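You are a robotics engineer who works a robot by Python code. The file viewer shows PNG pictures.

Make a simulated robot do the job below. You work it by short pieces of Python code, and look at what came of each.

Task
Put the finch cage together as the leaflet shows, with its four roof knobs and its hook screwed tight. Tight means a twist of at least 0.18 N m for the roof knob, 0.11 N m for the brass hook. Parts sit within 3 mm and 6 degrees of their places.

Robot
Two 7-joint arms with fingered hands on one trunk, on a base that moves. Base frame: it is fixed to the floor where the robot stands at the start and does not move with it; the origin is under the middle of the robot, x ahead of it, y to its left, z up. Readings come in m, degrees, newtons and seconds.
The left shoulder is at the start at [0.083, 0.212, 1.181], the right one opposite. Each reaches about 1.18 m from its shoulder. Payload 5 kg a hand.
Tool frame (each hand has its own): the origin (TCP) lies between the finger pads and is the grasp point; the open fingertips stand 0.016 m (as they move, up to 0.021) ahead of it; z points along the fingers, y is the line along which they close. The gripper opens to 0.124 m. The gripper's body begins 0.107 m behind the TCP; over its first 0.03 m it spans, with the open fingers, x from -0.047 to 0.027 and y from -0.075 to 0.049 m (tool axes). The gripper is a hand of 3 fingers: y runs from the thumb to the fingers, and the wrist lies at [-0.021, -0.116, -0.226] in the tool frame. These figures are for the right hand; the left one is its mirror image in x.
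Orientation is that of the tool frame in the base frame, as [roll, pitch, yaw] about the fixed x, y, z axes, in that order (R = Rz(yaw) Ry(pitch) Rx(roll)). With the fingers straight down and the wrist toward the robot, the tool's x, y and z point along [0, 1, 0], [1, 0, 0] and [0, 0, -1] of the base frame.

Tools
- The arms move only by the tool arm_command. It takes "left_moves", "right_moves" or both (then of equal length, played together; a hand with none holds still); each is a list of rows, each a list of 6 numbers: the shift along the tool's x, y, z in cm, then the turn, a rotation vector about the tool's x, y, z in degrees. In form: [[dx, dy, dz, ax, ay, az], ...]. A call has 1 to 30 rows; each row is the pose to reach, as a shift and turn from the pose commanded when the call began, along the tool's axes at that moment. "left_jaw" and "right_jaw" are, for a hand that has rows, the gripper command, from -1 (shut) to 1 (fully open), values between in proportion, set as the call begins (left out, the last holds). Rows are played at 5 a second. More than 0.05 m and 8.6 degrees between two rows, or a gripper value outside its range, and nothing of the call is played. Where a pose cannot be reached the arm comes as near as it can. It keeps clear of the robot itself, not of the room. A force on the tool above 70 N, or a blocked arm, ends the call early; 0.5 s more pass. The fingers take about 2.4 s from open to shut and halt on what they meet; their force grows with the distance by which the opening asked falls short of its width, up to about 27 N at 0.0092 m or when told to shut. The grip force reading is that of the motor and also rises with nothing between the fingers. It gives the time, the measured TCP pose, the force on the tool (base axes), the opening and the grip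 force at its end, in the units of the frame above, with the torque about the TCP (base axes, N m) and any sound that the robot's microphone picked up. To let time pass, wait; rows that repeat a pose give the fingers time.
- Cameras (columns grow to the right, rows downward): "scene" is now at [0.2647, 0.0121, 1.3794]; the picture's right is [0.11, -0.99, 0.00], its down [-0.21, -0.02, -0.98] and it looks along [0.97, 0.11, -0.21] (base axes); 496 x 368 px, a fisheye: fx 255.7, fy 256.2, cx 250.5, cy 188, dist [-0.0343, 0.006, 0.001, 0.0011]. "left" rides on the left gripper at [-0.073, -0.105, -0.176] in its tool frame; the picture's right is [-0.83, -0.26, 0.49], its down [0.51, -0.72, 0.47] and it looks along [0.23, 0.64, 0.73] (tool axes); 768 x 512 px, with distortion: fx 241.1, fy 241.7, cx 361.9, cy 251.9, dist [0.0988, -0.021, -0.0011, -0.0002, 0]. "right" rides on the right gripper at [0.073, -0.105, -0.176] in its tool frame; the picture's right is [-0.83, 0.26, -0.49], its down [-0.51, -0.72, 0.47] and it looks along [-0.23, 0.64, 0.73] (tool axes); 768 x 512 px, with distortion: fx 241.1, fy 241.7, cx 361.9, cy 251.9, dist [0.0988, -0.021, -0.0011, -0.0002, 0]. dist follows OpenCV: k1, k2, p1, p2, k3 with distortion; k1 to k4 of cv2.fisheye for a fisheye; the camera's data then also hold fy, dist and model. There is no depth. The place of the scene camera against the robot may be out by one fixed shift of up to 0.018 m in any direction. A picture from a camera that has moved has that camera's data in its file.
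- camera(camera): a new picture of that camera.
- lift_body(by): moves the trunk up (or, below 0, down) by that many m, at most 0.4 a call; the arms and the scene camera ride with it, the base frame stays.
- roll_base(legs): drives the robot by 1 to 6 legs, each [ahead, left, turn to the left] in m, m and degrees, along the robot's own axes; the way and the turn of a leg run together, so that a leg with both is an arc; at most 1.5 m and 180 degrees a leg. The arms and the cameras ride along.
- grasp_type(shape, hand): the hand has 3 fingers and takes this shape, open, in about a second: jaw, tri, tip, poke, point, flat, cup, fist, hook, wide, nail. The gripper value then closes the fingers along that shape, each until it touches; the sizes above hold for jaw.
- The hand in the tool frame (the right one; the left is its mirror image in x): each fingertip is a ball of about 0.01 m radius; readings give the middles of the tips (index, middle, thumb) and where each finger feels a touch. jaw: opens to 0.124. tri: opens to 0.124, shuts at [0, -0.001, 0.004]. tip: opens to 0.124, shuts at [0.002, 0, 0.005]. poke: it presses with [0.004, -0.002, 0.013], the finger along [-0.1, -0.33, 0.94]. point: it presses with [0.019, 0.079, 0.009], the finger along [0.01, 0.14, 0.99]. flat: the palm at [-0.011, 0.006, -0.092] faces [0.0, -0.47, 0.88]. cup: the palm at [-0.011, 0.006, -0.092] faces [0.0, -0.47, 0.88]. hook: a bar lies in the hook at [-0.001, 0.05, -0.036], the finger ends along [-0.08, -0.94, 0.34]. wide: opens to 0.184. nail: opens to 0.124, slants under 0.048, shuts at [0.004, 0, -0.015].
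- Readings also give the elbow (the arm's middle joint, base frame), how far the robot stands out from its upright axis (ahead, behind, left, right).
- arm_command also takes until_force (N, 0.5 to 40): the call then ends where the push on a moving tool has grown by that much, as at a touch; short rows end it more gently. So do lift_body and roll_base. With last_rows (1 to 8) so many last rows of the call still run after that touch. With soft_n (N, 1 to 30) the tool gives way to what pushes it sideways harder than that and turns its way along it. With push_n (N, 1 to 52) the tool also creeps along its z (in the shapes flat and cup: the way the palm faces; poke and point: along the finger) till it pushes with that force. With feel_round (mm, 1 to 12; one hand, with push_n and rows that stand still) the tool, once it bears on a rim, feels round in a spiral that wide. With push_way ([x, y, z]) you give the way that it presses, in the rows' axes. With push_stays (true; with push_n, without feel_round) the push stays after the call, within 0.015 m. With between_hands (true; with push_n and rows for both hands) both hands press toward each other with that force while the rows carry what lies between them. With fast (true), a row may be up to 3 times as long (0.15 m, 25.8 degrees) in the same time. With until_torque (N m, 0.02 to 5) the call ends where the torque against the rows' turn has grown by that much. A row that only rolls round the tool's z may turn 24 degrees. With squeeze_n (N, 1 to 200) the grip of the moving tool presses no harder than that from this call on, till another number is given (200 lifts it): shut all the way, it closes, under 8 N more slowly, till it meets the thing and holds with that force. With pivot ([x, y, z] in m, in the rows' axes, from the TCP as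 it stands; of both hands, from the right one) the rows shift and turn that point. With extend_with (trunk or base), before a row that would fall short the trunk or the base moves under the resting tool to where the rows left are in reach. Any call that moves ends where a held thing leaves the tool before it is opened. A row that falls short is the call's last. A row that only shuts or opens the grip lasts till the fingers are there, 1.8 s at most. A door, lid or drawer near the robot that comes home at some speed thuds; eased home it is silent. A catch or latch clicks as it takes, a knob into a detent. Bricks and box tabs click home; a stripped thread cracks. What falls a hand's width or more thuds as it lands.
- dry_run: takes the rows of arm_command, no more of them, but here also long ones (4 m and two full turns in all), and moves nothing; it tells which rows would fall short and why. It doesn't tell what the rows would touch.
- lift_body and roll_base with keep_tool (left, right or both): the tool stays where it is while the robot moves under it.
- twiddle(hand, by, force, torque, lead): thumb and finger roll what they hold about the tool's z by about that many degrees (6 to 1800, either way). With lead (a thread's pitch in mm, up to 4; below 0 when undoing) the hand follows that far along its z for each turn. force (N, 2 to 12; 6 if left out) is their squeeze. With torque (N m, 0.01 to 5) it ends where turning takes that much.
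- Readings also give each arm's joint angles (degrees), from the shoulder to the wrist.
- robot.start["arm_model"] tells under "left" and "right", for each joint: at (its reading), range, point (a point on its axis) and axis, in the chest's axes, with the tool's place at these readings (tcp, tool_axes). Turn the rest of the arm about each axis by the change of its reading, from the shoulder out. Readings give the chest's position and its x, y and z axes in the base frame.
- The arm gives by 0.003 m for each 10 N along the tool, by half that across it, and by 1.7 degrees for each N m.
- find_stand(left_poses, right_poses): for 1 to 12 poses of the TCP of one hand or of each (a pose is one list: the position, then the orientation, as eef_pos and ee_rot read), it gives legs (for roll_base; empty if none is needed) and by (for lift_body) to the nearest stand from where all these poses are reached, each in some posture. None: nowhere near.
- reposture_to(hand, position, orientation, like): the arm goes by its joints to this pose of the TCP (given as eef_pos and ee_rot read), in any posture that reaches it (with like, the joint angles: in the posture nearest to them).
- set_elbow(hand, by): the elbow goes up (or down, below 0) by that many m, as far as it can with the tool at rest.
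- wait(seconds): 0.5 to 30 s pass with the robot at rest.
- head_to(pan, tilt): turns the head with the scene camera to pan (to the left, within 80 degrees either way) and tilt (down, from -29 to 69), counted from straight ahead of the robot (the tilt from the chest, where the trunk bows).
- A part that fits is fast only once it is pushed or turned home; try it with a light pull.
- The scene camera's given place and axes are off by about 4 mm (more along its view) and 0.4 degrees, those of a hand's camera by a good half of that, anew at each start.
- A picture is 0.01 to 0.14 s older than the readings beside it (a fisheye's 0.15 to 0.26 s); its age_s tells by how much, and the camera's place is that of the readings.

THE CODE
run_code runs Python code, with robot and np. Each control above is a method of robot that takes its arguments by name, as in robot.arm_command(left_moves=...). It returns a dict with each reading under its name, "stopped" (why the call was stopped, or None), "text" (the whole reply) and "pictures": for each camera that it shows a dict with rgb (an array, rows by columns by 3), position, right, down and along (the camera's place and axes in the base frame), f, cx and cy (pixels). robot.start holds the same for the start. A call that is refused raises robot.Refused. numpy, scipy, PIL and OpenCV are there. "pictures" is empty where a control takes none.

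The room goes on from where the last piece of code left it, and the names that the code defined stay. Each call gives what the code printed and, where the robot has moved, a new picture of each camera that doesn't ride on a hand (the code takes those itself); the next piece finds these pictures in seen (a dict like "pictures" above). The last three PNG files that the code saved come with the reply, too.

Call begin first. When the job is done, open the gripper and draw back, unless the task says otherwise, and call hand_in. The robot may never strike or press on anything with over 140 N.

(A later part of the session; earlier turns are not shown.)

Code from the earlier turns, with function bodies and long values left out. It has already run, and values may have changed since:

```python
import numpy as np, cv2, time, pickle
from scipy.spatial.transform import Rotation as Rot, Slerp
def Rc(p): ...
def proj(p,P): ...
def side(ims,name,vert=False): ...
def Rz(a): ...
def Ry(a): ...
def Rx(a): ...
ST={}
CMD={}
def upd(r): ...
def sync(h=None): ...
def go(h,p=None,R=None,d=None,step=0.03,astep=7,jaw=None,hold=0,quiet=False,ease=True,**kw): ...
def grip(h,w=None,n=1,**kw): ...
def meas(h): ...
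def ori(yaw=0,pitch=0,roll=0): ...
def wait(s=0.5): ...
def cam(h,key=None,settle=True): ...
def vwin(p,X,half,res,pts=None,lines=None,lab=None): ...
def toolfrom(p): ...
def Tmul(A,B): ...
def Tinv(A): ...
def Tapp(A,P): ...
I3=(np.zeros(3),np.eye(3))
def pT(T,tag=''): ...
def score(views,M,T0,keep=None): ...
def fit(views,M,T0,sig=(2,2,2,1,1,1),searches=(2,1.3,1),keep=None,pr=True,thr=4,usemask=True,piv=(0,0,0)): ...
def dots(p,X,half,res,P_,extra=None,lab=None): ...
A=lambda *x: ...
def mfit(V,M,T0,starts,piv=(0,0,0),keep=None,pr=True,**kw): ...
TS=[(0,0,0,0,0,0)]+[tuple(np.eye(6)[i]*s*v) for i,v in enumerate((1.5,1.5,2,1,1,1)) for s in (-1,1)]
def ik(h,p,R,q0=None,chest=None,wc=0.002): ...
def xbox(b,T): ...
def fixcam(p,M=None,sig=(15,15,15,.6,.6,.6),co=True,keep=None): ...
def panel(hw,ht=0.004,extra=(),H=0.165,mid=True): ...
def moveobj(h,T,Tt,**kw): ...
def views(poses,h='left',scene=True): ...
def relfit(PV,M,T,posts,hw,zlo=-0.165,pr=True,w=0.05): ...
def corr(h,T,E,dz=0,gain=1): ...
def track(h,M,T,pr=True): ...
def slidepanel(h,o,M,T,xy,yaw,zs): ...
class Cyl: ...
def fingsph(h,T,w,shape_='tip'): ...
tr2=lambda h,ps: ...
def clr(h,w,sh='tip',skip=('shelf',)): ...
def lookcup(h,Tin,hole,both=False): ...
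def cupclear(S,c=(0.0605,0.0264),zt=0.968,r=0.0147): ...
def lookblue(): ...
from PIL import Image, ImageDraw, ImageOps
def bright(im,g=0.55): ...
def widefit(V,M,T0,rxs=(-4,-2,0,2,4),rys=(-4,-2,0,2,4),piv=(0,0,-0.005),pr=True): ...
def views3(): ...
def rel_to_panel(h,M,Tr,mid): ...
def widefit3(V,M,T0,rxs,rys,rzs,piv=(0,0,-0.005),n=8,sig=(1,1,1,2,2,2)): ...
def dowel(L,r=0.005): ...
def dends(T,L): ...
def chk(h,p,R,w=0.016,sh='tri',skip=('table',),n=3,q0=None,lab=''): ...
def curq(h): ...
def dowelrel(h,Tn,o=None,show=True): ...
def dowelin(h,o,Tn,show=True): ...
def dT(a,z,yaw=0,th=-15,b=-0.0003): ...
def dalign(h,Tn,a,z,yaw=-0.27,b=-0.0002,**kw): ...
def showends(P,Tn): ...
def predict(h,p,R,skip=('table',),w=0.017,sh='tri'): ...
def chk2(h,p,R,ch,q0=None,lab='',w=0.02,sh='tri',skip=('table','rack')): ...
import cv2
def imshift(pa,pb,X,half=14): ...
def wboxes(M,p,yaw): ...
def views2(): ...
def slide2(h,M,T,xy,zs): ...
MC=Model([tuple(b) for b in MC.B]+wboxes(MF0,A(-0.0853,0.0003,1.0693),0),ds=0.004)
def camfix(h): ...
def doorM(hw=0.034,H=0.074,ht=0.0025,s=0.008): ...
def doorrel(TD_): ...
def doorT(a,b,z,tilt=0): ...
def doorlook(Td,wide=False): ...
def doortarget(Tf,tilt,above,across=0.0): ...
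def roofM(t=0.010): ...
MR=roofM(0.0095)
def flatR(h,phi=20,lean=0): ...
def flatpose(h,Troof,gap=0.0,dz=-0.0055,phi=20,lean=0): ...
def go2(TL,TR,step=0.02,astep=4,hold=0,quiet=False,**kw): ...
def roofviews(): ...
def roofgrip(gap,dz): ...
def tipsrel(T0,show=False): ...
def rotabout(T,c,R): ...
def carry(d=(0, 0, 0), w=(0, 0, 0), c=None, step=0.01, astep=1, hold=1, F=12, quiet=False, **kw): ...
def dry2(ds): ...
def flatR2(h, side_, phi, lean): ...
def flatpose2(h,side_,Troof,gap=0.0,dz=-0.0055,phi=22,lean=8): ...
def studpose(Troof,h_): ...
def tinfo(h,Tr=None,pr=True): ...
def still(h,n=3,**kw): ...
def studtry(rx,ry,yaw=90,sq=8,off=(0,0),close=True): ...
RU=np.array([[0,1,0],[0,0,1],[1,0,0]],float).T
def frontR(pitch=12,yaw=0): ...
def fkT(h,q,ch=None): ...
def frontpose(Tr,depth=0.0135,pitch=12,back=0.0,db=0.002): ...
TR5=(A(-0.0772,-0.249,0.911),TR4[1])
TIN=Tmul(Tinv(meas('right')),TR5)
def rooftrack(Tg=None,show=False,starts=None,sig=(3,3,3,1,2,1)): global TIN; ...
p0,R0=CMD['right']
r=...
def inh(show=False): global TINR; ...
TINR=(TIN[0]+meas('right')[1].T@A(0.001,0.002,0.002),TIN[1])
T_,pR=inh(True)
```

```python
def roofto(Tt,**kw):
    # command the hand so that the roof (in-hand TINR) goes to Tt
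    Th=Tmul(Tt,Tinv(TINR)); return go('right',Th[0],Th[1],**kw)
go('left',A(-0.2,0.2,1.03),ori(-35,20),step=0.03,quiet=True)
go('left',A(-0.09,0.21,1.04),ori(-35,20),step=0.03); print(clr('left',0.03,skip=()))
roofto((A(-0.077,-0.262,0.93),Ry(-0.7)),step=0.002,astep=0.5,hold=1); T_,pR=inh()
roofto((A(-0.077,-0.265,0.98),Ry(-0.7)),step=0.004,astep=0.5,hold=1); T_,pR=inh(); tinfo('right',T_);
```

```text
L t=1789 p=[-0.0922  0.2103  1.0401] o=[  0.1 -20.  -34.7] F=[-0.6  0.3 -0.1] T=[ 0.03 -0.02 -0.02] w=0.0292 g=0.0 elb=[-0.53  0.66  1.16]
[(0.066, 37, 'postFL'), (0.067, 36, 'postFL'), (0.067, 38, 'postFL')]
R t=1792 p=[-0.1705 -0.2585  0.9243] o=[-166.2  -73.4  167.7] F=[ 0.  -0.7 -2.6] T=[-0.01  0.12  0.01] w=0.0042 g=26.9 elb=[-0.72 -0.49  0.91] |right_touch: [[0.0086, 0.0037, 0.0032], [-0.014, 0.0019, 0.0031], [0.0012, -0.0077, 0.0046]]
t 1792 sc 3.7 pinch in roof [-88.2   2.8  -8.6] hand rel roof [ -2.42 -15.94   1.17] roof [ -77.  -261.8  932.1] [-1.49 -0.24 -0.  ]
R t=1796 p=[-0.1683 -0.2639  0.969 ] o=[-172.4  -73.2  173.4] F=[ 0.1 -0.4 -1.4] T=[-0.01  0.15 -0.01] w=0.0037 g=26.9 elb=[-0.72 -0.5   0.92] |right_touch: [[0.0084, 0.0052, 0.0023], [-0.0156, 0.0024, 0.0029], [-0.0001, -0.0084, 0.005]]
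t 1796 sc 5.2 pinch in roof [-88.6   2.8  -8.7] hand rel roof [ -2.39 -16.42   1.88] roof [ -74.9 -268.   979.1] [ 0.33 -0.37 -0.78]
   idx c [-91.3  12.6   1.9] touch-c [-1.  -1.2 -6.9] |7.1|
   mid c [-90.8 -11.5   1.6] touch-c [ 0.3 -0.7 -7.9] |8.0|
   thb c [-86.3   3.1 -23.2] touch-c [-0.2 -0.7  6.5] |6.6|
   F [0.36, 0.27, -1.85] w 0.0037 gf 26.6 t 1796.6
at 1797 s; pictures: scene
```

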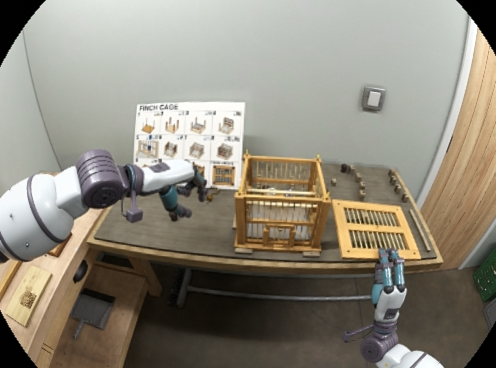

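```python
p0,R0=CMD['right']
go('right',p0+A(0.012,0,0.08),R0,step=0.005,hold=0,quiet=True)
T_,pR=inh()
go('right',p0+A(0.025,0,0.16),R0,step=0.005,hold=1)
Th=meas('right'); pR=cam('right')
T_=mfit([(pR,I3)],MR,Tmul(Th,TINR),[(0,0,0),(0,0,-0.004),(0,0,0.004)] if False else TS,sig=(3,3,3,1,1,1)); TINR=Tmul(Tinv(toolfrom(pR)),T_)
T_,pR=inh(True); tinfo('right',T_); print(curq('right'))
```

```text
t 1801 sc 4.9 pinch in roof [-87.4   3.2  -6.8] hand rel roof [ -1.24 -16.56   1.71] roof [ -64.1 -266.7 1056.5] [-0.88 -0.29 -0.81]
R t=1805 p=[-0.1447 -0.2639  1.1284] o=[-172.4  -73.2  173.3] F=[-0.  -0.9 -1.3] T=[-0.02  0.14  0.  ] w=0.0041 g=27.2 elb=[-0.7  -0.52  0.94] |right_touch: [[0.0089, 0.0034, 0.0029], [-0.014, 0.0021, 0.003], [-0.0003, -0.0081, 0.0048]]
score 5.57 fit n [(396, 668)] med px 0.16 d [1.25 0.47 0.22] [ 0.69 -0.01  0.03]
t 1806 sc 7.7 pinch in roof [-89.8   2.   -5.5] hand rel roof [ -3.65 -16.39   2.01] roof [ -50.8 -267.2 1134.1] [ 1.72 -0.35 -0.74]
   idx c [-91.9  11.7   4.9] touch-c [ 0.3 -0.9 -6. ] |6.1|
   mid c [-91.  -12.7   5.1] touch-c [-0.9  0.  -6.9] |6.9|
   thb c [-86.8   1.9 -18.8] touch-c [ 0.  -0.6  7.1] |7.2|
   F [-0.28, 0.08, -1.89] w 0.0041 gf 26.8 t 1806.8
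[  13.9   43.7  -16.8  122.9 -120.5  -53.5  138.1]
at 1807 s; pictures: scene, v1.png
```

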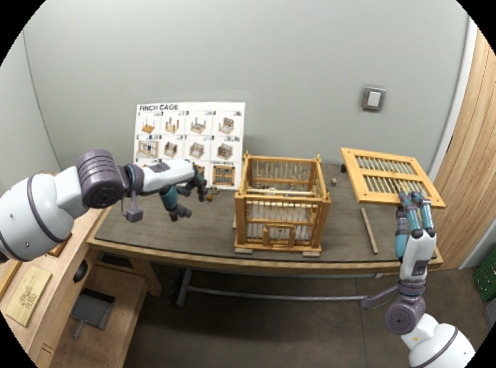

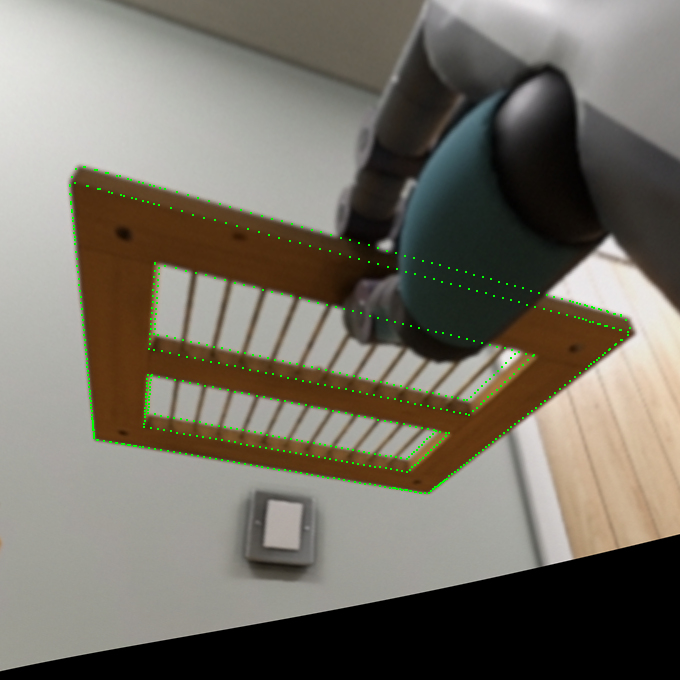

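```python
roofto((A(-0.05,-0.14,1.134),Ry(-0.3)),step=0.006,astep=0.5,hold=0); T_,pR=inh()
pin=Tapp(Tinv(T_),Tapp(meas('right'),(0,0,0.004)))
assert pin[0]>-0.094 and abs(T_[0][2]-1.134)<0.006
roofto((A(-0.045,0.0,1.134),Ry(-0.3)),step=0.006,astep=0.5,hold=1); T_,pR=inh()
pL=camfix('left')
TL_=mfit([(pL,I3)],MR,T_,TS,sig=(3,3,3,1,1,1)); pT(TL_,'left cam')
side([dots(pL,A(-0.02,0,1.09),0.19,0.0005,np.vstack([MR.pts(TL_,pL),MC.pts(I3,pL)])),dots(pR,A(-0.06,0,1.1),0.17,0.00045,MR.pts(T_,pR))],'v1.png')
print(curq('right'),clr('right',0.004,'tri',skip=('roofnow',)))
```

```text
R t=1812 p=[-0.1426 -0.1376  1.127 ] o=[-166.5  -72.6  168.4] F=[ 0.1 -0.5 -1.8] T=[0.   0.16 0.  ] w=0.0035 g=26.9 elb=[-0.67 -0.44  0.88] |right_touch: [[0.0089, 0.0038, 0.0037], [-0.0154, 0.003, 0.0026], [0.0005, -0.008, 0.0051]]
t 1813 sc 3.2 pinch in roof [-86.1   1.2  -1.3] hand rel roof [ -3.57 -15.35   2.18] roof [ -53.4 -139.6 1131. ] [-0.12 -1.58 -0.21]
R t=1818 p=[-0.1364  0.0019  1.1298] o=[-166.3  -73.8  168.6] F=[-0.4  0.6 -1.4] T=[0.03 0.22 0.02] w=0.0037 g=26.7 elb=[-0.63 -0.32  0.83] |right_touch: [[0.0076, 0.0041, 0.0034], [-0.0162, 0.0028, 0.0012], [-0.0013, -0.0079, 0.0051]]
t 1819 sc 6.0 pinch in roof [-86.8   5.9  -1.8] hand rel roof [ -3.52 -15.43   1.19] roof [ -43.2   -2.1 1133.9] [-0.17 -0.25  1.16]
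score 6.84 fit n [(564, 610)] med px 0.24 d [-0.51  0.22 -0.07] [ 0.12  0.13 -0.02]
left cam [ -47.4   -1.4 1131.9] [0.68 0.71 0.24]
[  26.    17.9  -36.8  120.4 -129.1  -42.3  116.6] [(0.049, 29, 'front'), (0.049, 30, 'front'), (0.051, 31, 'front')]
at 1820 s; pictures: scene, v1.png
```

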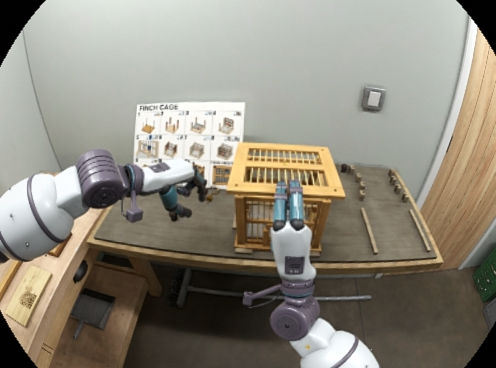

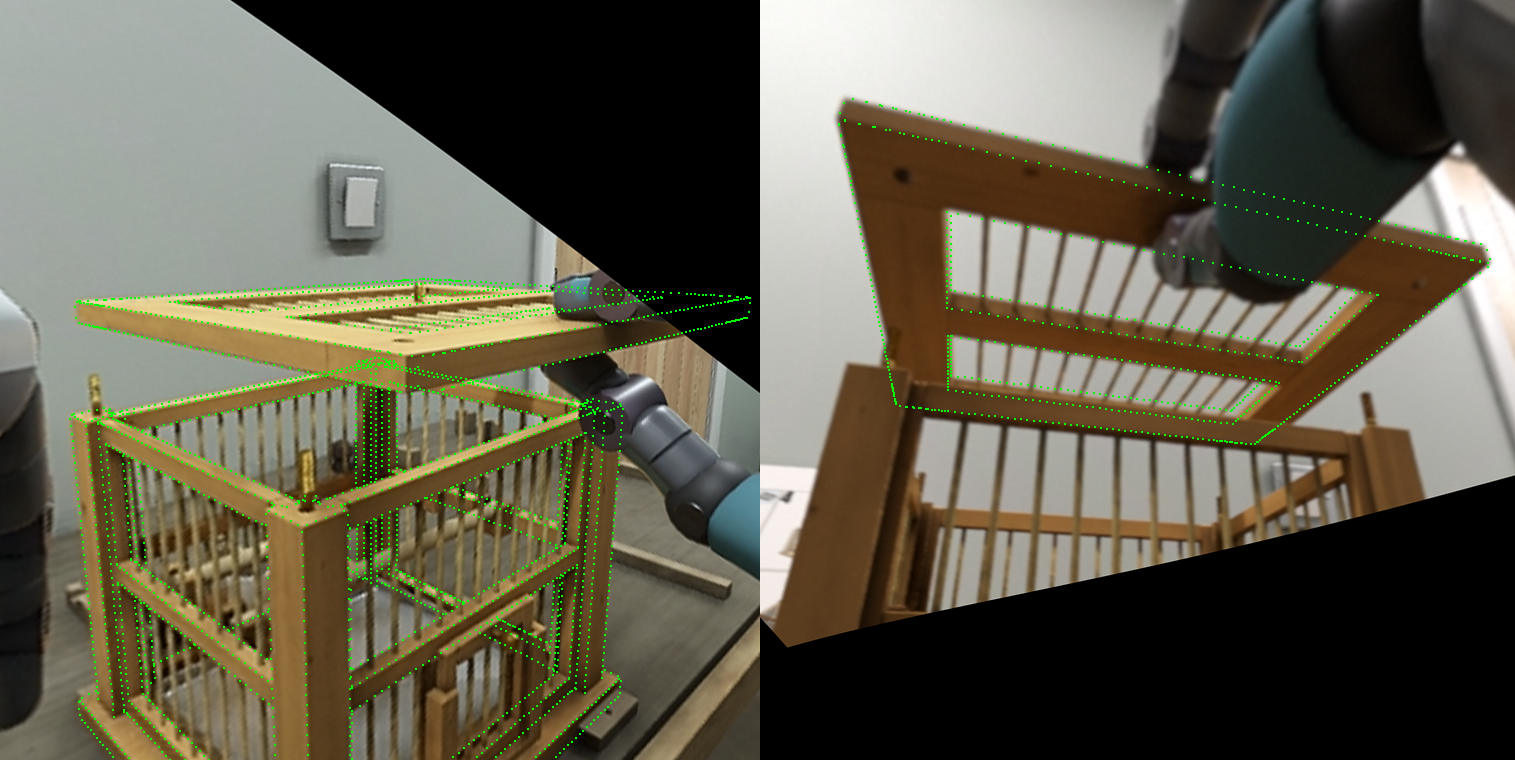

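```python
go('left',A(-0.06,0.215,1.075),ori(-40,12),step=0.02,quiet=True)
def camfix2(h,p=None,wide=False,settle=True):
    p=p if p is not None else cam(h,None,settle)
    T0=CFX.get(h,I3)
    if wide: T_=mfit([(p,I3)],MC,T0,TS,piv=(0,0,1.05),sig=(3,3,3,.3,.3,.3),pr=False)
    else: T_=T0
    T_=fit([(p,I3)],MC,T_,sig=(2,2,2,.3,.3,.3),searches=(2,1.3,1,1),piv=(0,0,1.05),pr=False); CFX[h]=T_
    p['sc']=score([(p,I3)],MC,T_)
    Ti=Tinv(T_); R=Ti[1]@Rc(p); p['position']=Tapp(Ti,p['position']); p['right'],p['down'],p['along']=R.T
    p['Tfix']=T_
    return p
CFX={}
Tcur=TL_
def roofmove(Tcur,Tt,**kw):
    # rigid move that takes the roof from Tcur to Tt, applied to the commanded pose
    D=Tmul(Tt,Tinv(Tcur)); Th=Tmul(D,CMD['right']); return go('right',Th[0],Th[1],**kw)
roofmove(Tcur,(A(-0.0004,-0.0003,1.122),np.eye(3)),step=0.004,astep=0.5,hold=0,quiet=True)
go('right',d=A(0,0,-0.010),step=0.002,hold=1)
pL=camfix2('left',wide=True); pR=camfix2('right',wide=True,settle=False)
print(pL['sc'],pR['sc'],np.round((Tapp(pL['Tfix'],(0,0,1.08))-A(0,0,1.08))*1000,1),np.round((Tapp(pR['Tfix'],(0,0,1.08))-A(0,0,1.08))*1000,1))
Tg=(A(-0.0004,-0.0003,1.112),np.eye(3))
TL_=mfit([(pL,I3)],MR,Tg,TS,sig=(3,3,3,1,1,1)); pT(TL_,'left')
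TRr=mfit([(pR,I3)],MR,TL_,TS,sig=(3,3,3,1,1,1)); pT(TRr,'right')
side([dots(pL,A(-0.0,0,1.08),0.18,0.00048,np.vstack([MR.pts(TL_,pL),MC.pts(I3,pL)])),dots(pR,A(-0.085,0,1.08),0.14,0.00037,np.vstack([MR.pts(TRr,pR),MC.pts(I3,pR)]))],'v1.png')
```

```text
R t=1826 p=[-0.0885  0.0022  1.1097] o=[-163.8  -73.3  166.3] F=[-0.7 -0.9 -1.2] T=[0.01 0.15 0.  ] w=0.0034 g=27.3 elb=[-0.59 -0.33  0.84] |right_touch: [[0.0051, 0.004, 0.0029], [-0.0149, 0.0017, 0.0033], [-0.0026, -0.0078, 0.0047]]
6.1992764 5.1672125 [-0.3 -1.8  0.2] [ 2.7 -1.3  1.8]
score 8.78 fit n [(718, 775)] med px 0.22 d [ 0.45 -0.04 -0.24] [ 0.09 -0.06  0.15]
left [   0.9    2.1 1110.8] [0.63 1.18 0.91]
score 6.65 fit n [(563, 675)] med px 0.21 d [ 0.1  -0.07  0.08] [ 0.02  0.01 -0.03]
right [   3.5    1.  1110. ] [0.68 0.99 1.47]
at 1827 s; pictures: scene, v1.png
```

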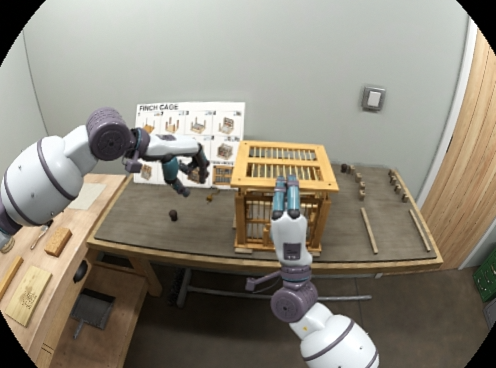

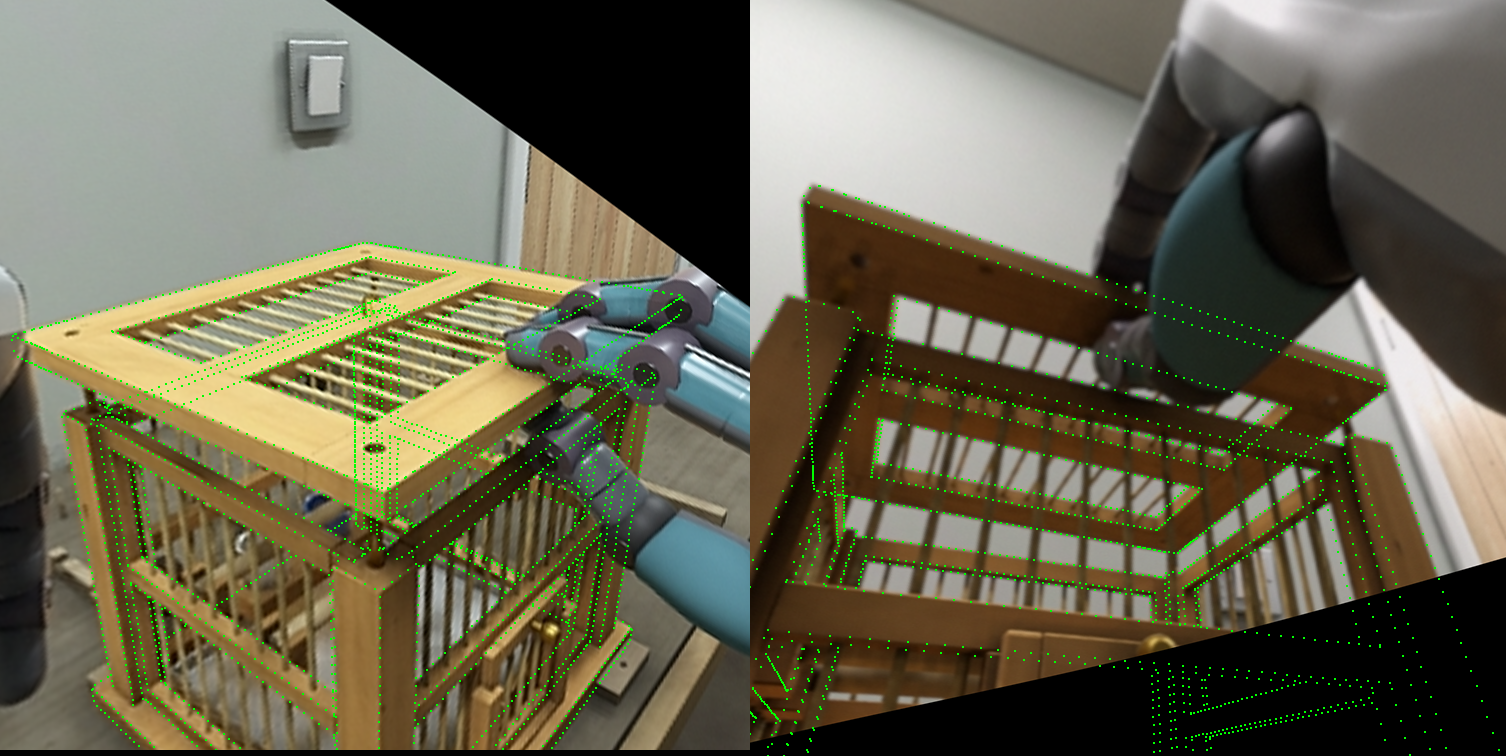

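```python
RODS4={'FL':A(0-0.085,0.1),'FR':A(-0.085,-0.1),'BL':A(0.085,0.1),'BR':A(0.085,-0.1)}
RODS4={k:v+A(-0.0004,-0.0003) for k,v in RODS4.items()}
def rodwin(p,k,Tr,zc=1.092,half=0.026,res=0.00014,g=0.6):
    c=A(*RODS4[k],zc); d=c-p['position']; d[2]=0; d/=np.linalg.norm(d); eu=np.cross(d,A(0,0,1))
    n=int(2*half/res); us=(np.arange(n)-n/2+0.5)*res
    P=c+us[None,:,None]*eu+(-us)[:,None,None]*A(0,0,1)
    uv=proj(p,P.reshape(-1,3)).reshape(n,n,2).astype(np.float32)
    img=cv2.remap(p['rgb'],uv[...,0],uv[...,1],cv2.INTER_CUBIC).astype(float)
    img=(np.clip(img/max(np.percentile(img,97),1),0,1)**g*255).astype(np.uint8)
    im=Image.fromarray(img); dr=ImageDraw.Draw(im)
    def topx(X):
        r_=X-p['position']; t=((c-p['position'])@d)/(r_@d); Y=p['position']+t*r_-c
        return (n/2+Y@eu/res,n/2-Y[2]/res)
    for z in np.arange(1.072,1.0926,0.002):
        for s in (-1,1):
            x,y=topx(A(*RODS4[k],z)+s*0.0025*eu); dr.point((x,y),fill=(0,255,0))
    hc=RODS4[k]+A(0.0004,0.0003)
    zz=0 if p['position'][2]>Tr[0][2] else -0.01
    for t in np.linspace(0,2*np.pi,16,endpoint=False):
        x,y=topx(Tapp(Tr,(hc[0]+0.0032*np.cos(t),hc[1]+0.0032*np.sin(t),zz))); dr.point((x,y),fill=(0,255,255))
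    for u in range(-5,6): dr.line([(n/2+u*0.001/res,0),(n/2+u*0.001/res,8 if u else 16)],fill=(255,0,0))
    dr.text((2,2),p['cam']+' '+k+' eu %.2f %.2f'%(eu[0],eu[1]),fill=(255,255,255))
    return im
side([rodwin(pL,'BL',TL_),rodwin(pL,'FL',TL_),rodwin(pR,'FL',TRr),rodwin(pR,'FR',TRr)],'v1.png')
```

```text
at 1827 s; pictures: v1.png
```

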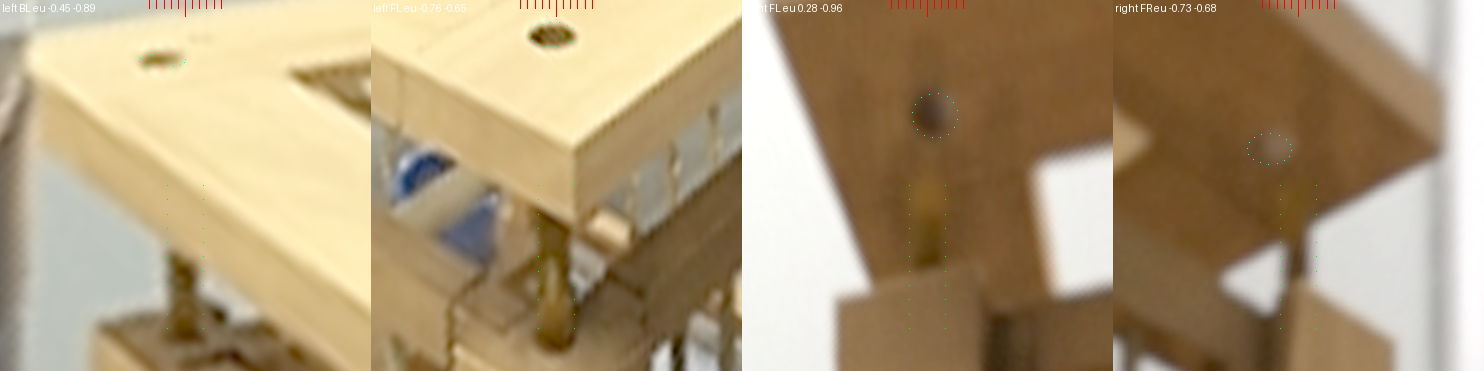

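```python
def solveoff(obs):
    Am=[];b=[]
    for k,p,off in obs:
        c=A(*RODS4[k],1.092); d=c-p['position']; d[2]=0; d/=np.linalg.norm(d); eu=np.cross(d,A(0,0,1))
        Am.append([eu[0],eu[1],(-eu[0]*c[1]+eu[1]*c[0])*1000]); b.append(off)
    x,*_=np.linalg.lstsq(np.array(Am),np.array(b),rcond=None); print('dx,dy mm',np.round(x[:2],2),'yaw',round(np.degrees(x[2]),2),'res',np.round(np.array(Am)@x-b,2)); return x
def rooflook(Tg):
    global pL,pR,TL_,TRr
    pL=camfix2('left'); pR=camfix2('right',settle=False)
    TL_=mfit([(pL,I3)],MR,Tg,TS[:7],sig=(3,3,3,1,1,1),pr=False); pT(TL_,'left')
    TRr=fit([(pR,I3)],MR,TL_,sig=(3,3,3,1,1,1),searches=(3,2,1.3,1),pr=False); pT(TRr,'right')
    side([rodwin(pL,'BL',TL_),rodwin(pL,'FL',TL_),rodwin(pR,'FL',TRr),rodwin(pR,'FR',TRr)],'v1.png')
x=solveoff([('BL',pL,-2.9),('FL',pL,-0.45),('FL',pR,0.3),('FR',pR,-3.1)])
Tc=(A(-0.0004+x[0]/1000,-0.0003+x[1]/1000,1.1105),Rz(np.degrees(x[2]))@Ry(1.1)@Rx(0.65))
Tt=(A(-0.0004,-0.0003,1.1075),Ry(1.1))
roofmove(Tc,Tt,step=0.001,astep=0.3,hold=2,filt=0)
rooflook(Tt)
```

```text
dx,dy mm [2.49 1.41] yaw 1.03 res [-0.03 -0.01  0.01  0.03]
R t=1829 p=[-0.0911  0.0035  1.1061] o=[-162.4  -73.3  163.9] F=[ 0.5 -0.3 -1.8] T=[0.03 0.16 0.01] w=0.0034 g=27.0 elb=[-0.6  -0.32  0.84] |right_mean force: [0.1, -0.14, -1.68] |right_touch: [[0.0061, 0.0047, 0.0028], [-0.0151, 0.0024, 0.0036], [-0.0021, -0.0075, 0.0053]]
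left [   0.4   -0.1 1106.8] [0.27 0.74 0.31]
right [   1.2   -0.2 1106.8] [0.21 1.03 0.55]
at 1829 s; pictures: scene, v1.png
```

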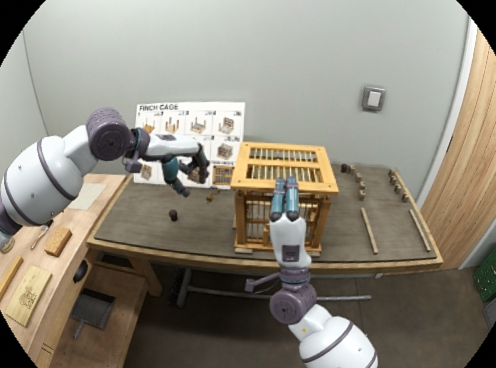

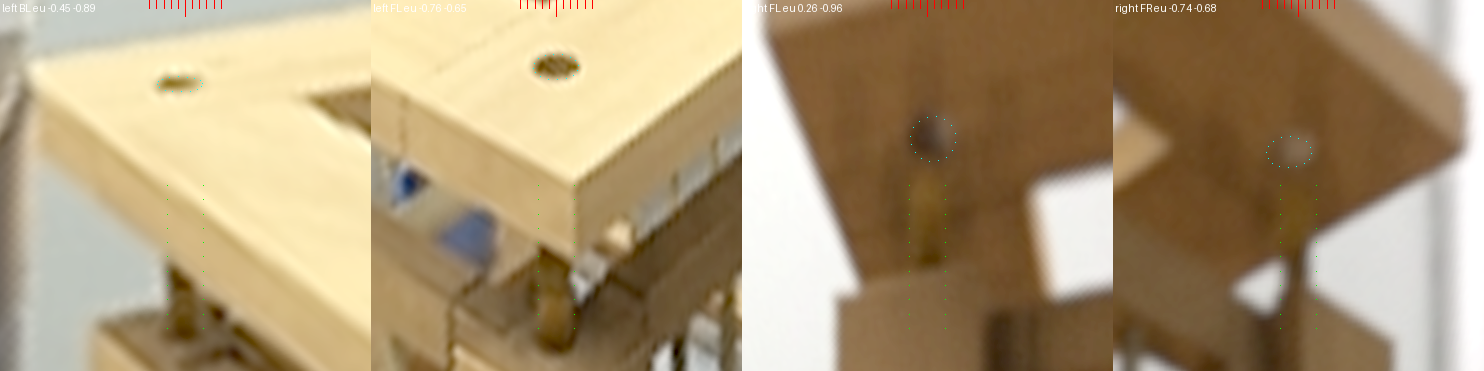

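```python
x=solveoff([('BL',pL,-0.35),('FL',pL,0.15),('FL',pR,0.2),('FR',pR,-0.4)])
Tc=(A(-0.0004+x[0]/1000,-0.0003+x[1]/1000,1.1068),Rz(np.degrees(x[2]))@Ry(0.9)@Rx(0.25))
Tt=(A(-0.0004,-0.0003,1.1015),Ry(1.1))
roofmove(Tc,Tt,step=0.0008,astep=0.3,hold=2,filt=0,ease=False)
rooflook(Tt); tinfo('right',TL_);
```

```text
dx,dy mm [0.36 0.1 ] yaw 0.21 res [-0.01 -0.    0.    0.01]
R t=1831 p=[-0.0909  0.0026  1.1018] o=[-161.   -72.9  162. ] F=[-1.8 -0.5  2.1] T=[-0.01  0.2   0.03] w=0.0038 g=27.3 elb=[-0.6  -0.32  0.84] |right_mean force: [-1.67, -0.61, 1.56] |right_touch: [[0.0057, 0.0041, 0.0026], [-0.0149, 0.0011, 0.0026], [-0.0022, -0.0105, 0.0036]]
left [  -1.5   -2.6 1103.1] [ 0.3   0.28 -1.03]
right [  -1.3   -2.6 1103.1] [ 0.23  0.78 -0.95]
   idx c [-88.1   9.8   9.1] touch-c [-0.6 -1.1 -6.5] |6.6|
   mid c [-86.3 -11.    8.5] touch-c [-0.8 -0.  -5.8] |5.8|
   thb c [-82.4   1.5 -15.4] touch-c [-0.6 -0.5  4.8] |4.9|
   F [-2.16, -0.28, 2.57] w 0.0038 gf 27.0 t 1832.1
at 1832 s; pictures: scene, v1.png
```

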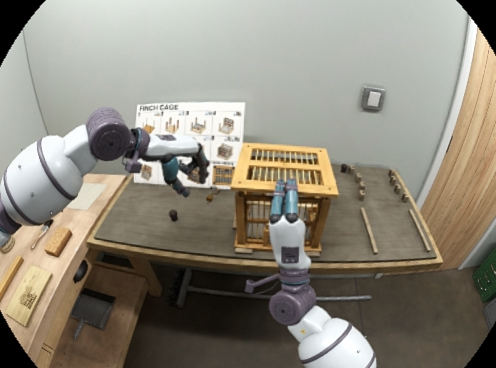

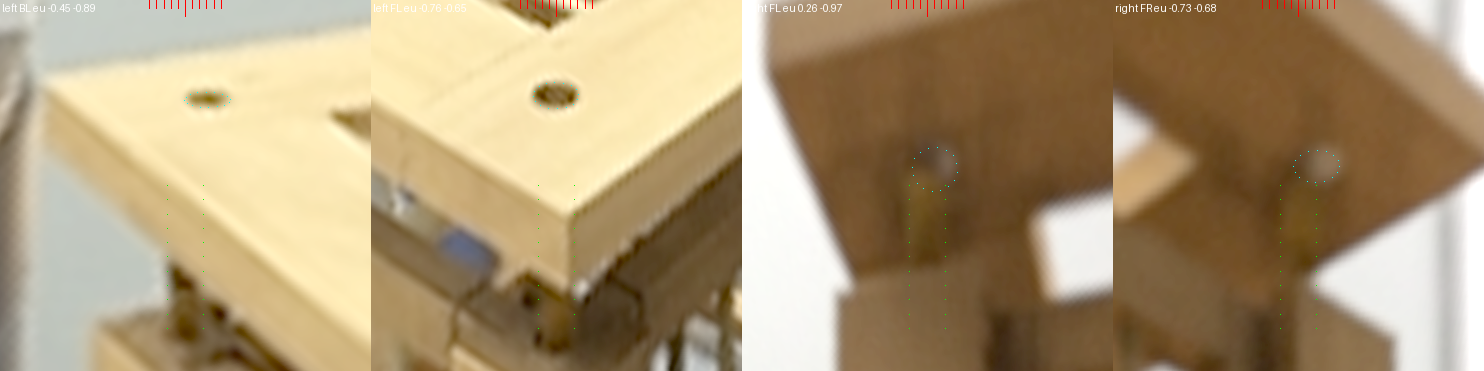

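```python
go('right',d=A(-0.001,0,0.005),step=0.001,hold=1,filt=0,ease=False)
rooflook((TL_[0]+A(0,0,0.003),TL_[1])); tinfo('right',TL_)
Tc=(0.5*(TL_[0]+TRr[0]),Rot.from_matrix([TL_[1],TRr[1]]).mean().as_matrix())
Tt=(A(-0.0104,-0.0003,1.1065),Ry(0))
roofmove(Tc,Tt,step=0.0015,astep=0.3,hold=1,filt=0,ease=False)
rooflook(Tt); tinfo('right',TL_);
```

```text
R t=1834 p=[-0.0923  0.0025  1.1067] o=[-160.9  -73.   162. ] F=[ 0.1 -0.  -2.2] T=[0.02 0.16 0.02] w=0.0038 g=27.2 elb=[-0.6  -0.32  0.83] |right_touch: [[0.0053, 0.0039, 0.0028], [-0.0149, 0.0016, 0.003], [-0.0018, -0.0086, 0.0048]]
left [  -2.1   -2.  1108.5] [ 0.14  0.36 -1.19]
right [  -1.1   -2.6 1107.9] [ 0.27  0.7  -1.01]
   idx c [-89.5   8.5   8.3] touch-c [ 0.4 -0.3 -6.6] |6.6|
   mid c [-87.2 -12.    7.8] touch-c [-0.6  0.3 -6.1] |6.1|
   thb c [-83.3   0.7 -16. ] touch-c [-0.3 -0.6  7.4] |7.4|
   F [0.0, -0.1, -1.22] w 0.0038 gf 27.0 t 1834.6
R t=1836 p=[-0.1017  0.0041  1.1047] o=[-160.1  -72.4  162.2] F=[ 0.3 -0.1 -2.5] T=[0.02 0.16 0.  ] w=0.0033 g=26.8 elb=[-0.61 -0.33  0.84] |right_touch: [[0.0052, 0.0042, 0.0035], [-0.0162, 0.0025, 0.0028], [-0.0023, -0.0079, 0.0048]]
left [ -10.2    0.3 1105.8] [-0.71  0.24  0.3 ]
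right [ -10.     0.3 1105.4] [-0.7   0.5   0.65]
   idx c [-90.4  10.    9.1] touch-c [ 0.4 -0.7 -7. ] |7.0|
   mid c [-88.3 -10.5   8.5] touch-c [-0.7 -0.9 -6.2] |6.3|
   thb c [-84.1   2.2 -15.2] touch-c [-0.2 -0.8  7.8] |7.8|
   F [-0.03, -0.05, -1.82] w 0.0033 gf 26.7 t 1837.4
at 1837 s; pictures: scene, v1.png
```

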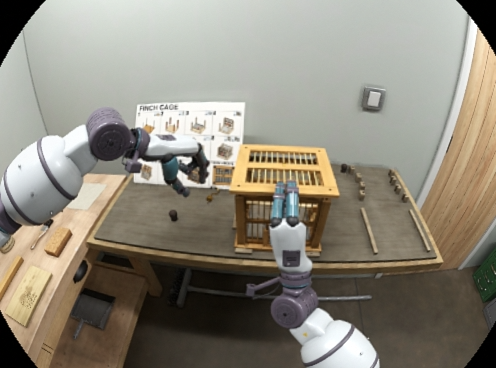

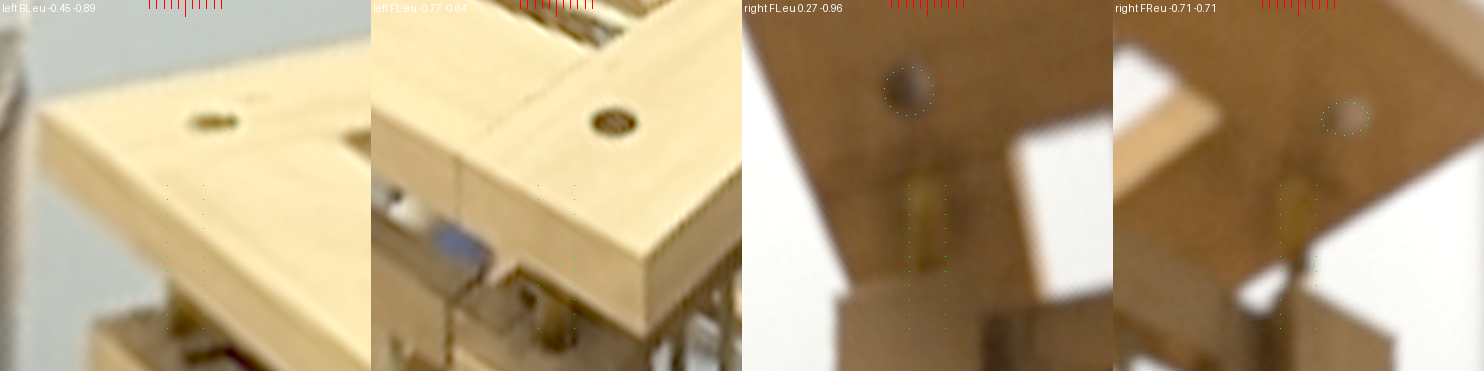

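```python
Tc=(0.5*(TL_[0]+TRr[0]),Rot.from_matrix([TL_[1],TRr[1]]).mean().as_matrix())
Tt=(A(-0.0104,-0.0003,1.1030),Ry(0))
roofmove(Tc,Tt,step=0.0006,astep=0.3,hold=1,filt=0,ease=False)
rooflook(Tt); o,r=tinfo('right',TL_); print(r['right_ft_torque'])
```

```text
R t=1839 p=[-0.101   0.0029  1.1005] o=[-162.2  -72.4  163.8] F=[-0.5 -0.1 -2.4] T=[-0.01  0.13  0.01] w=0.0033 g=27.1 elb=[-0.61 -0.33  0.84] |right_touch: [[0.0058, 0.0043, 0.0027], [-0.0161, 0.0024, 0.0032], [-0.0021, -0.0081, 0.005]]
left [ -10.9   -1.2 1102.4] [-0.01 -0.21 -0.27]
right [  -8.    -1.4 1102.8] [-1.02 -0.52  0.85]
   idx c [-89.2   9.4   9. ] touch-c [ 1.  -0.2 -6. ] |6.0|
   mid c [-87.1 -11.1   8.4] touch-c [-0.5 -0.3 -5.5] |5.5|
   thb c [-83.    1.7 -15.3] touch-c [-1.5 -0.5  7.8] |7.9|
   F [-0.31, 0.13, -1.99] w 0.0033 gf 27.2 t 1839.8
[0.01, 0.15, 0.04]
at 1840 s; pictures: scene, v1.png
```

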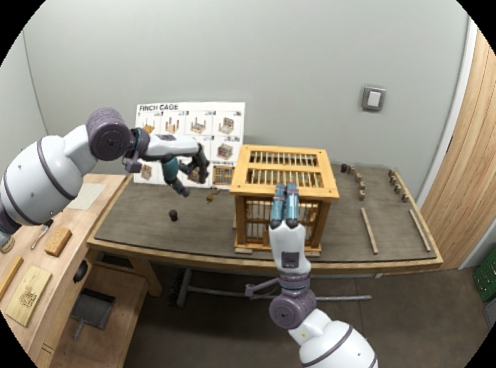

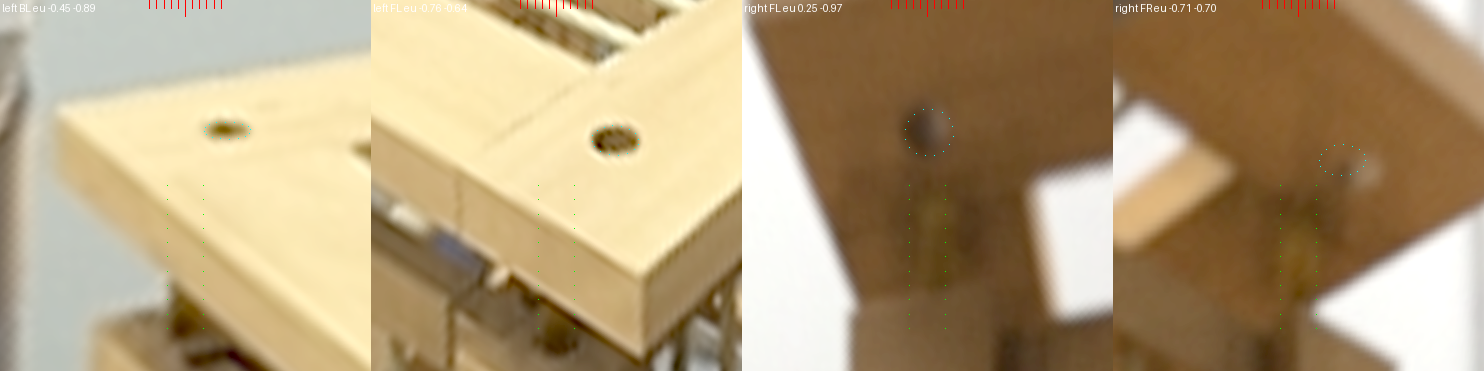

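```python
def Fm(h,s=0.8):
    r=robot.wait(seconds=s); upd(r); F=np.array(r[h+'_mean force']); return Rz(-7.6)@F, Rz(-7.6)@np.array(r[h+'_ft_torque']),r
for i in range(5):
    go('right',d=A(0,0,-0.0007),step=0.0007,filt=0,ease=False,quiet=True)
    F,Tq,r=Fm('right'); print(np.round(meas('right')[0]*1000,1),np.round(F,2),np.round(Tq,2),r['right_touch'][2])
    if F[2]>-0.6: break
CFX['right']=(A(0.0027,-0.0013,0.0018),np.eye(3))
rooflook(Tt); o,r=tinfo('right',TL_)
```

```text
[-100.8    2.8 1100. ] [-0.15  0.18 -1.71] [0.05 0.17 0.01] [-0.0026, -0.0086, 0.005]
[-102.     3.9 1098.9] [-0.06  0.09 -0.51] [0.05 0.14 0.01] [-0.0023, -0.0076, 0.0049]
left [ -10.8   -1.  1101.9] [-0.06 -0.52 -0.59]
right [ -10.4   -0.8 1102.4] [-0.07 -0.24 -0.45]
   idx c [-89.8   9.7   7.3] touch-c [ 0.4 -0.5 -5.1] |5.1|
   mid c [-89.6 -11.   10.3] touch-c [ 0.9 -0.1 -7.8] |7.8|
   thb c [-84.2   1.2 -15.9] touch-c [0.5 1.  8.2] |8.3|
   F [0.07, 0.45, -0.25] w 0.0033 gf 27.0 t 1843.6
at 1844 s; pictures: scene, v1.png
```

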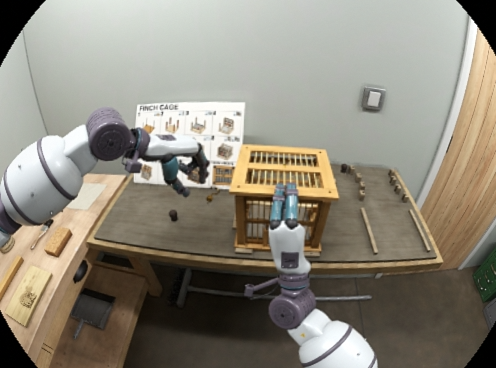

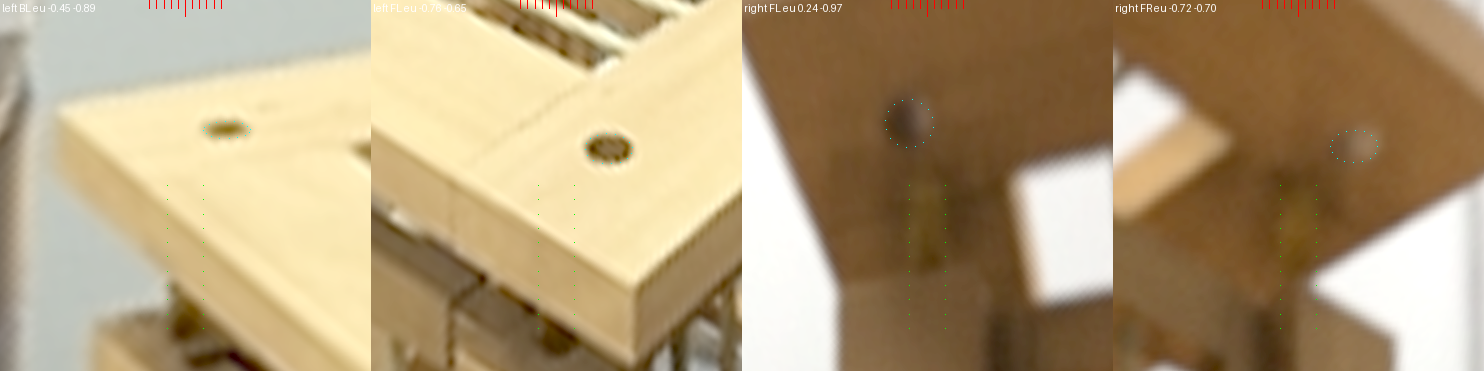

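```python
grip('right',None,n=3,squeeze_n=6,quiet=True); tinfo('right',TL_)
grip('right',0.0105,n=3,quiet=True); tinfo('right',TL_)
rooflook(Tt)
```

```text
idx c [-90.5  13.8   9.1] touch-c [ 0.8 -0.1 -7. ] |7.0|
   mid c [-88.6 -10.9   9.8] touch-c [-0.1  0.5 -8. ] |8.1|
   thb c [-82.5   2.1 -16.5] touch-c [-0.2  0.4  8.9] |8.9|
   F [0.02, 0.14, -0.17] w 0.005 gf 5.9 t 1845.2
   idx c [-91.1  13.1  11.8]
   thb c [-82.4   1.2 -18.8]
   F [-0.11, -0.13, 0.5] w 0.009 gf 0.0 t 1847.1
left [ -11.    -0.  1101.4] [-0.02 -0.31 -0.78]
right [ -10.1   -0.1 1101.9] [-0.07  0.26 -0.82]
at 1848 s; pictures: scene, v1.png
```

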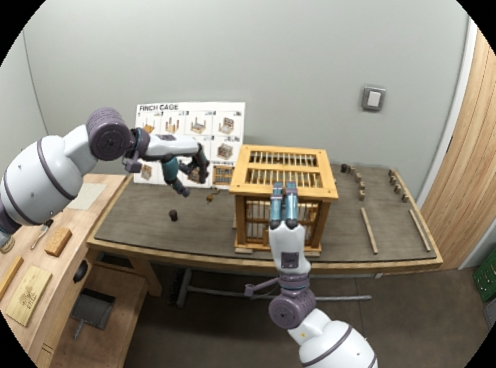

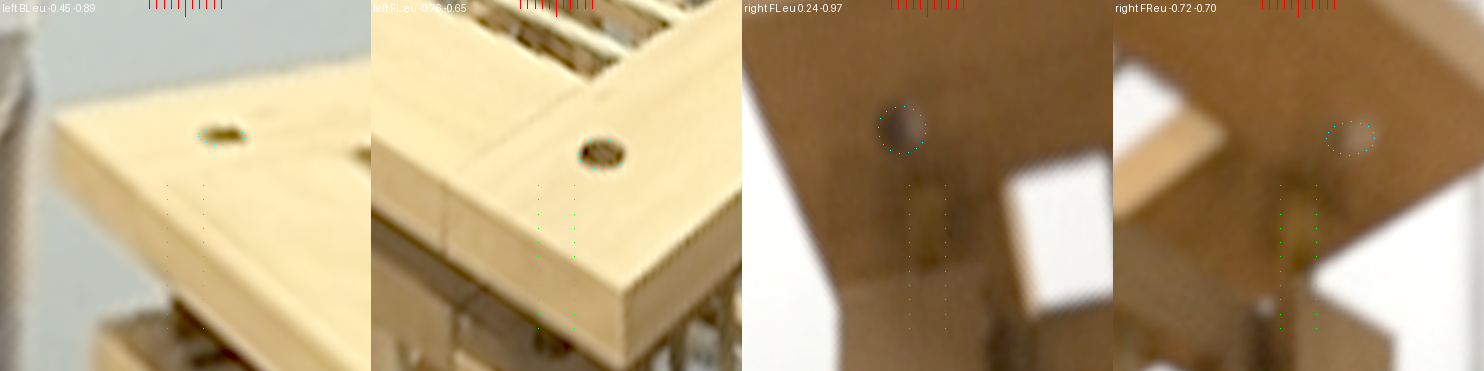

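```python
Tc=(0.5*(TL_[0]+TRr[0]),Rot.from_matrix([TL_[1],TRr[1]]).mean().as_matrix()); Tc=(Tc[0],Rz(-0.8)); TRest=Tc
c=Tapp(CMD['right'],(0,0,0.004))
Th=rotabout(CMD['right'],c,Ry(2.5)); go('right',Th[0]+A(-0.0072,0,0),Th[1],step=0.0012,astep=0.5,hold=1,filt=0,ease=False); tinfo('right',TRest)
grip('right',None,n=3,squeeze_n=6,quiet=True); tinfo('right',TRest)
grip('right',None,n=3,squeeze_n=200,quiet=True); tinfo('right',TRest)
rooflook(TRest)
```

```text
R t=1849 p=[-0.1099  0.0044  1.0993] o=[-159.9  -74.7  161.4] F=[ 0.3  1.2 -0.3] T=[ 0.02  0.01 -0.02] w=0.009 g=0.1 elb=[-0.62 -0.32  0.83] |right_touch: [None, None, [-0.0006, -0.007, 0.006]]
   idx c [-98.8  13.3  12.8]
   thb c [-91.3   2.5 -17.3]
   F [0.05, 0.0, -0.04] w 0.009 gf 0.1 t 1849.8
   idx c [-95.4  11.9  10.2] touch-c [-1.2  0.6 -7.7] |7.8|
   mid c [-96.6 -11.1  11.1] touch-c [ 0.2 -0.5 -8. ] |8.0|
   thb c [-91.1   2.5 -15.8] touch-c [-0.3 -0.8  8.8] |8.8|
   F [1.15, 0.1, 1.25] w 0.0027 gf 5.8 t 1851.5
   idx c [-95.5  17.5   9.7] touch-c [-0.5  0.4 -6.5] |6.5|
   mid c [-95.5 -13.7  10. ] touch-c [-0.2 -0.6 -8.2] |8.2|
   thb c [-91.3   3.6 -14.8] touch-c [-0.4 -0.   7.3] |7.3|
   F [0.27, -1.24, 1.47] w 0.0 gf 26.8 t 1852.9
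left [ -11.2    0.5 1101.3] [-0.01  0.31 -0.98]
right [  -7.8    2.6 1101.6] [-0.22  0.22 -0.9 ]
at 1853 s; pictures: scene, v1.png
```

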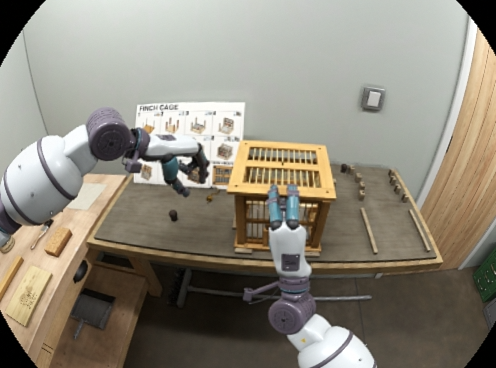

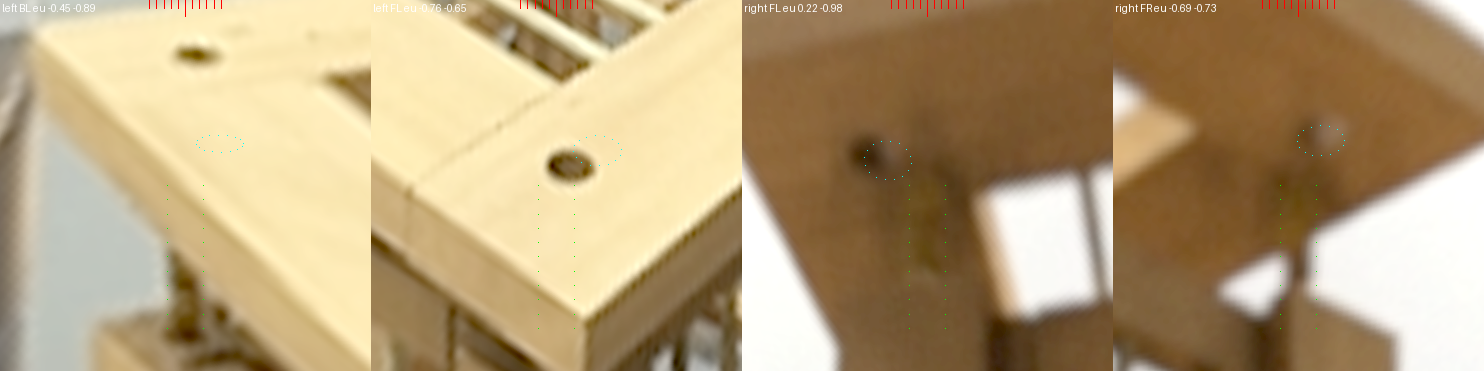

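```python
TL_=widefit3([(pL,I3)],MR,(A(-0.007,0.003,1.106),Ry(-3)),(-2,0,2),(-2,0,2),(-2,0,2)); pT(TL_,'left')
tinfo('right',TL_)
im,_=vwin(pL,Tapp(TL_,(-0.1,0,-0.005)),0.045,0.00013)
side([dots(pL,A(-0.0,0,1.08),0.17,0.0005,MR.pts(TL_,pL)),im],'v1.png')
```

```text
10.56 (0, -2, 0)  [  -9.8    3.4 1106.8] [-0.22 -4.17 -1.17]
10.56 (0, -2, -2)  [ -10.1    3.6 1106.9] [-0.18 -4.14 -1.23]
10.36 (0, 0, 0)  [  -8.7    2.7 1106.4] [-0.36 -4.24 -0.97]
left [  -9.8    3.4 1106.8] [-0.22 -4.17 -1.17]
   idx c [-95.1  14.4  11. ] touch-c [-0.1  0.2 -6.3] |6.4|
   mid c [-94.3 -16.   11.4] touch-c [-1.1 -0.5 -7. ] |7.1|
   thb c [-92.8   0.4 -13.4] touch-c [1.1 0.9 7.9] |8.0|
   F [-0.13, 1.25, 1.33] w 0.0 gf 27.2 t 1853.9
at 1854 s; pictures: scene, v1.png
```

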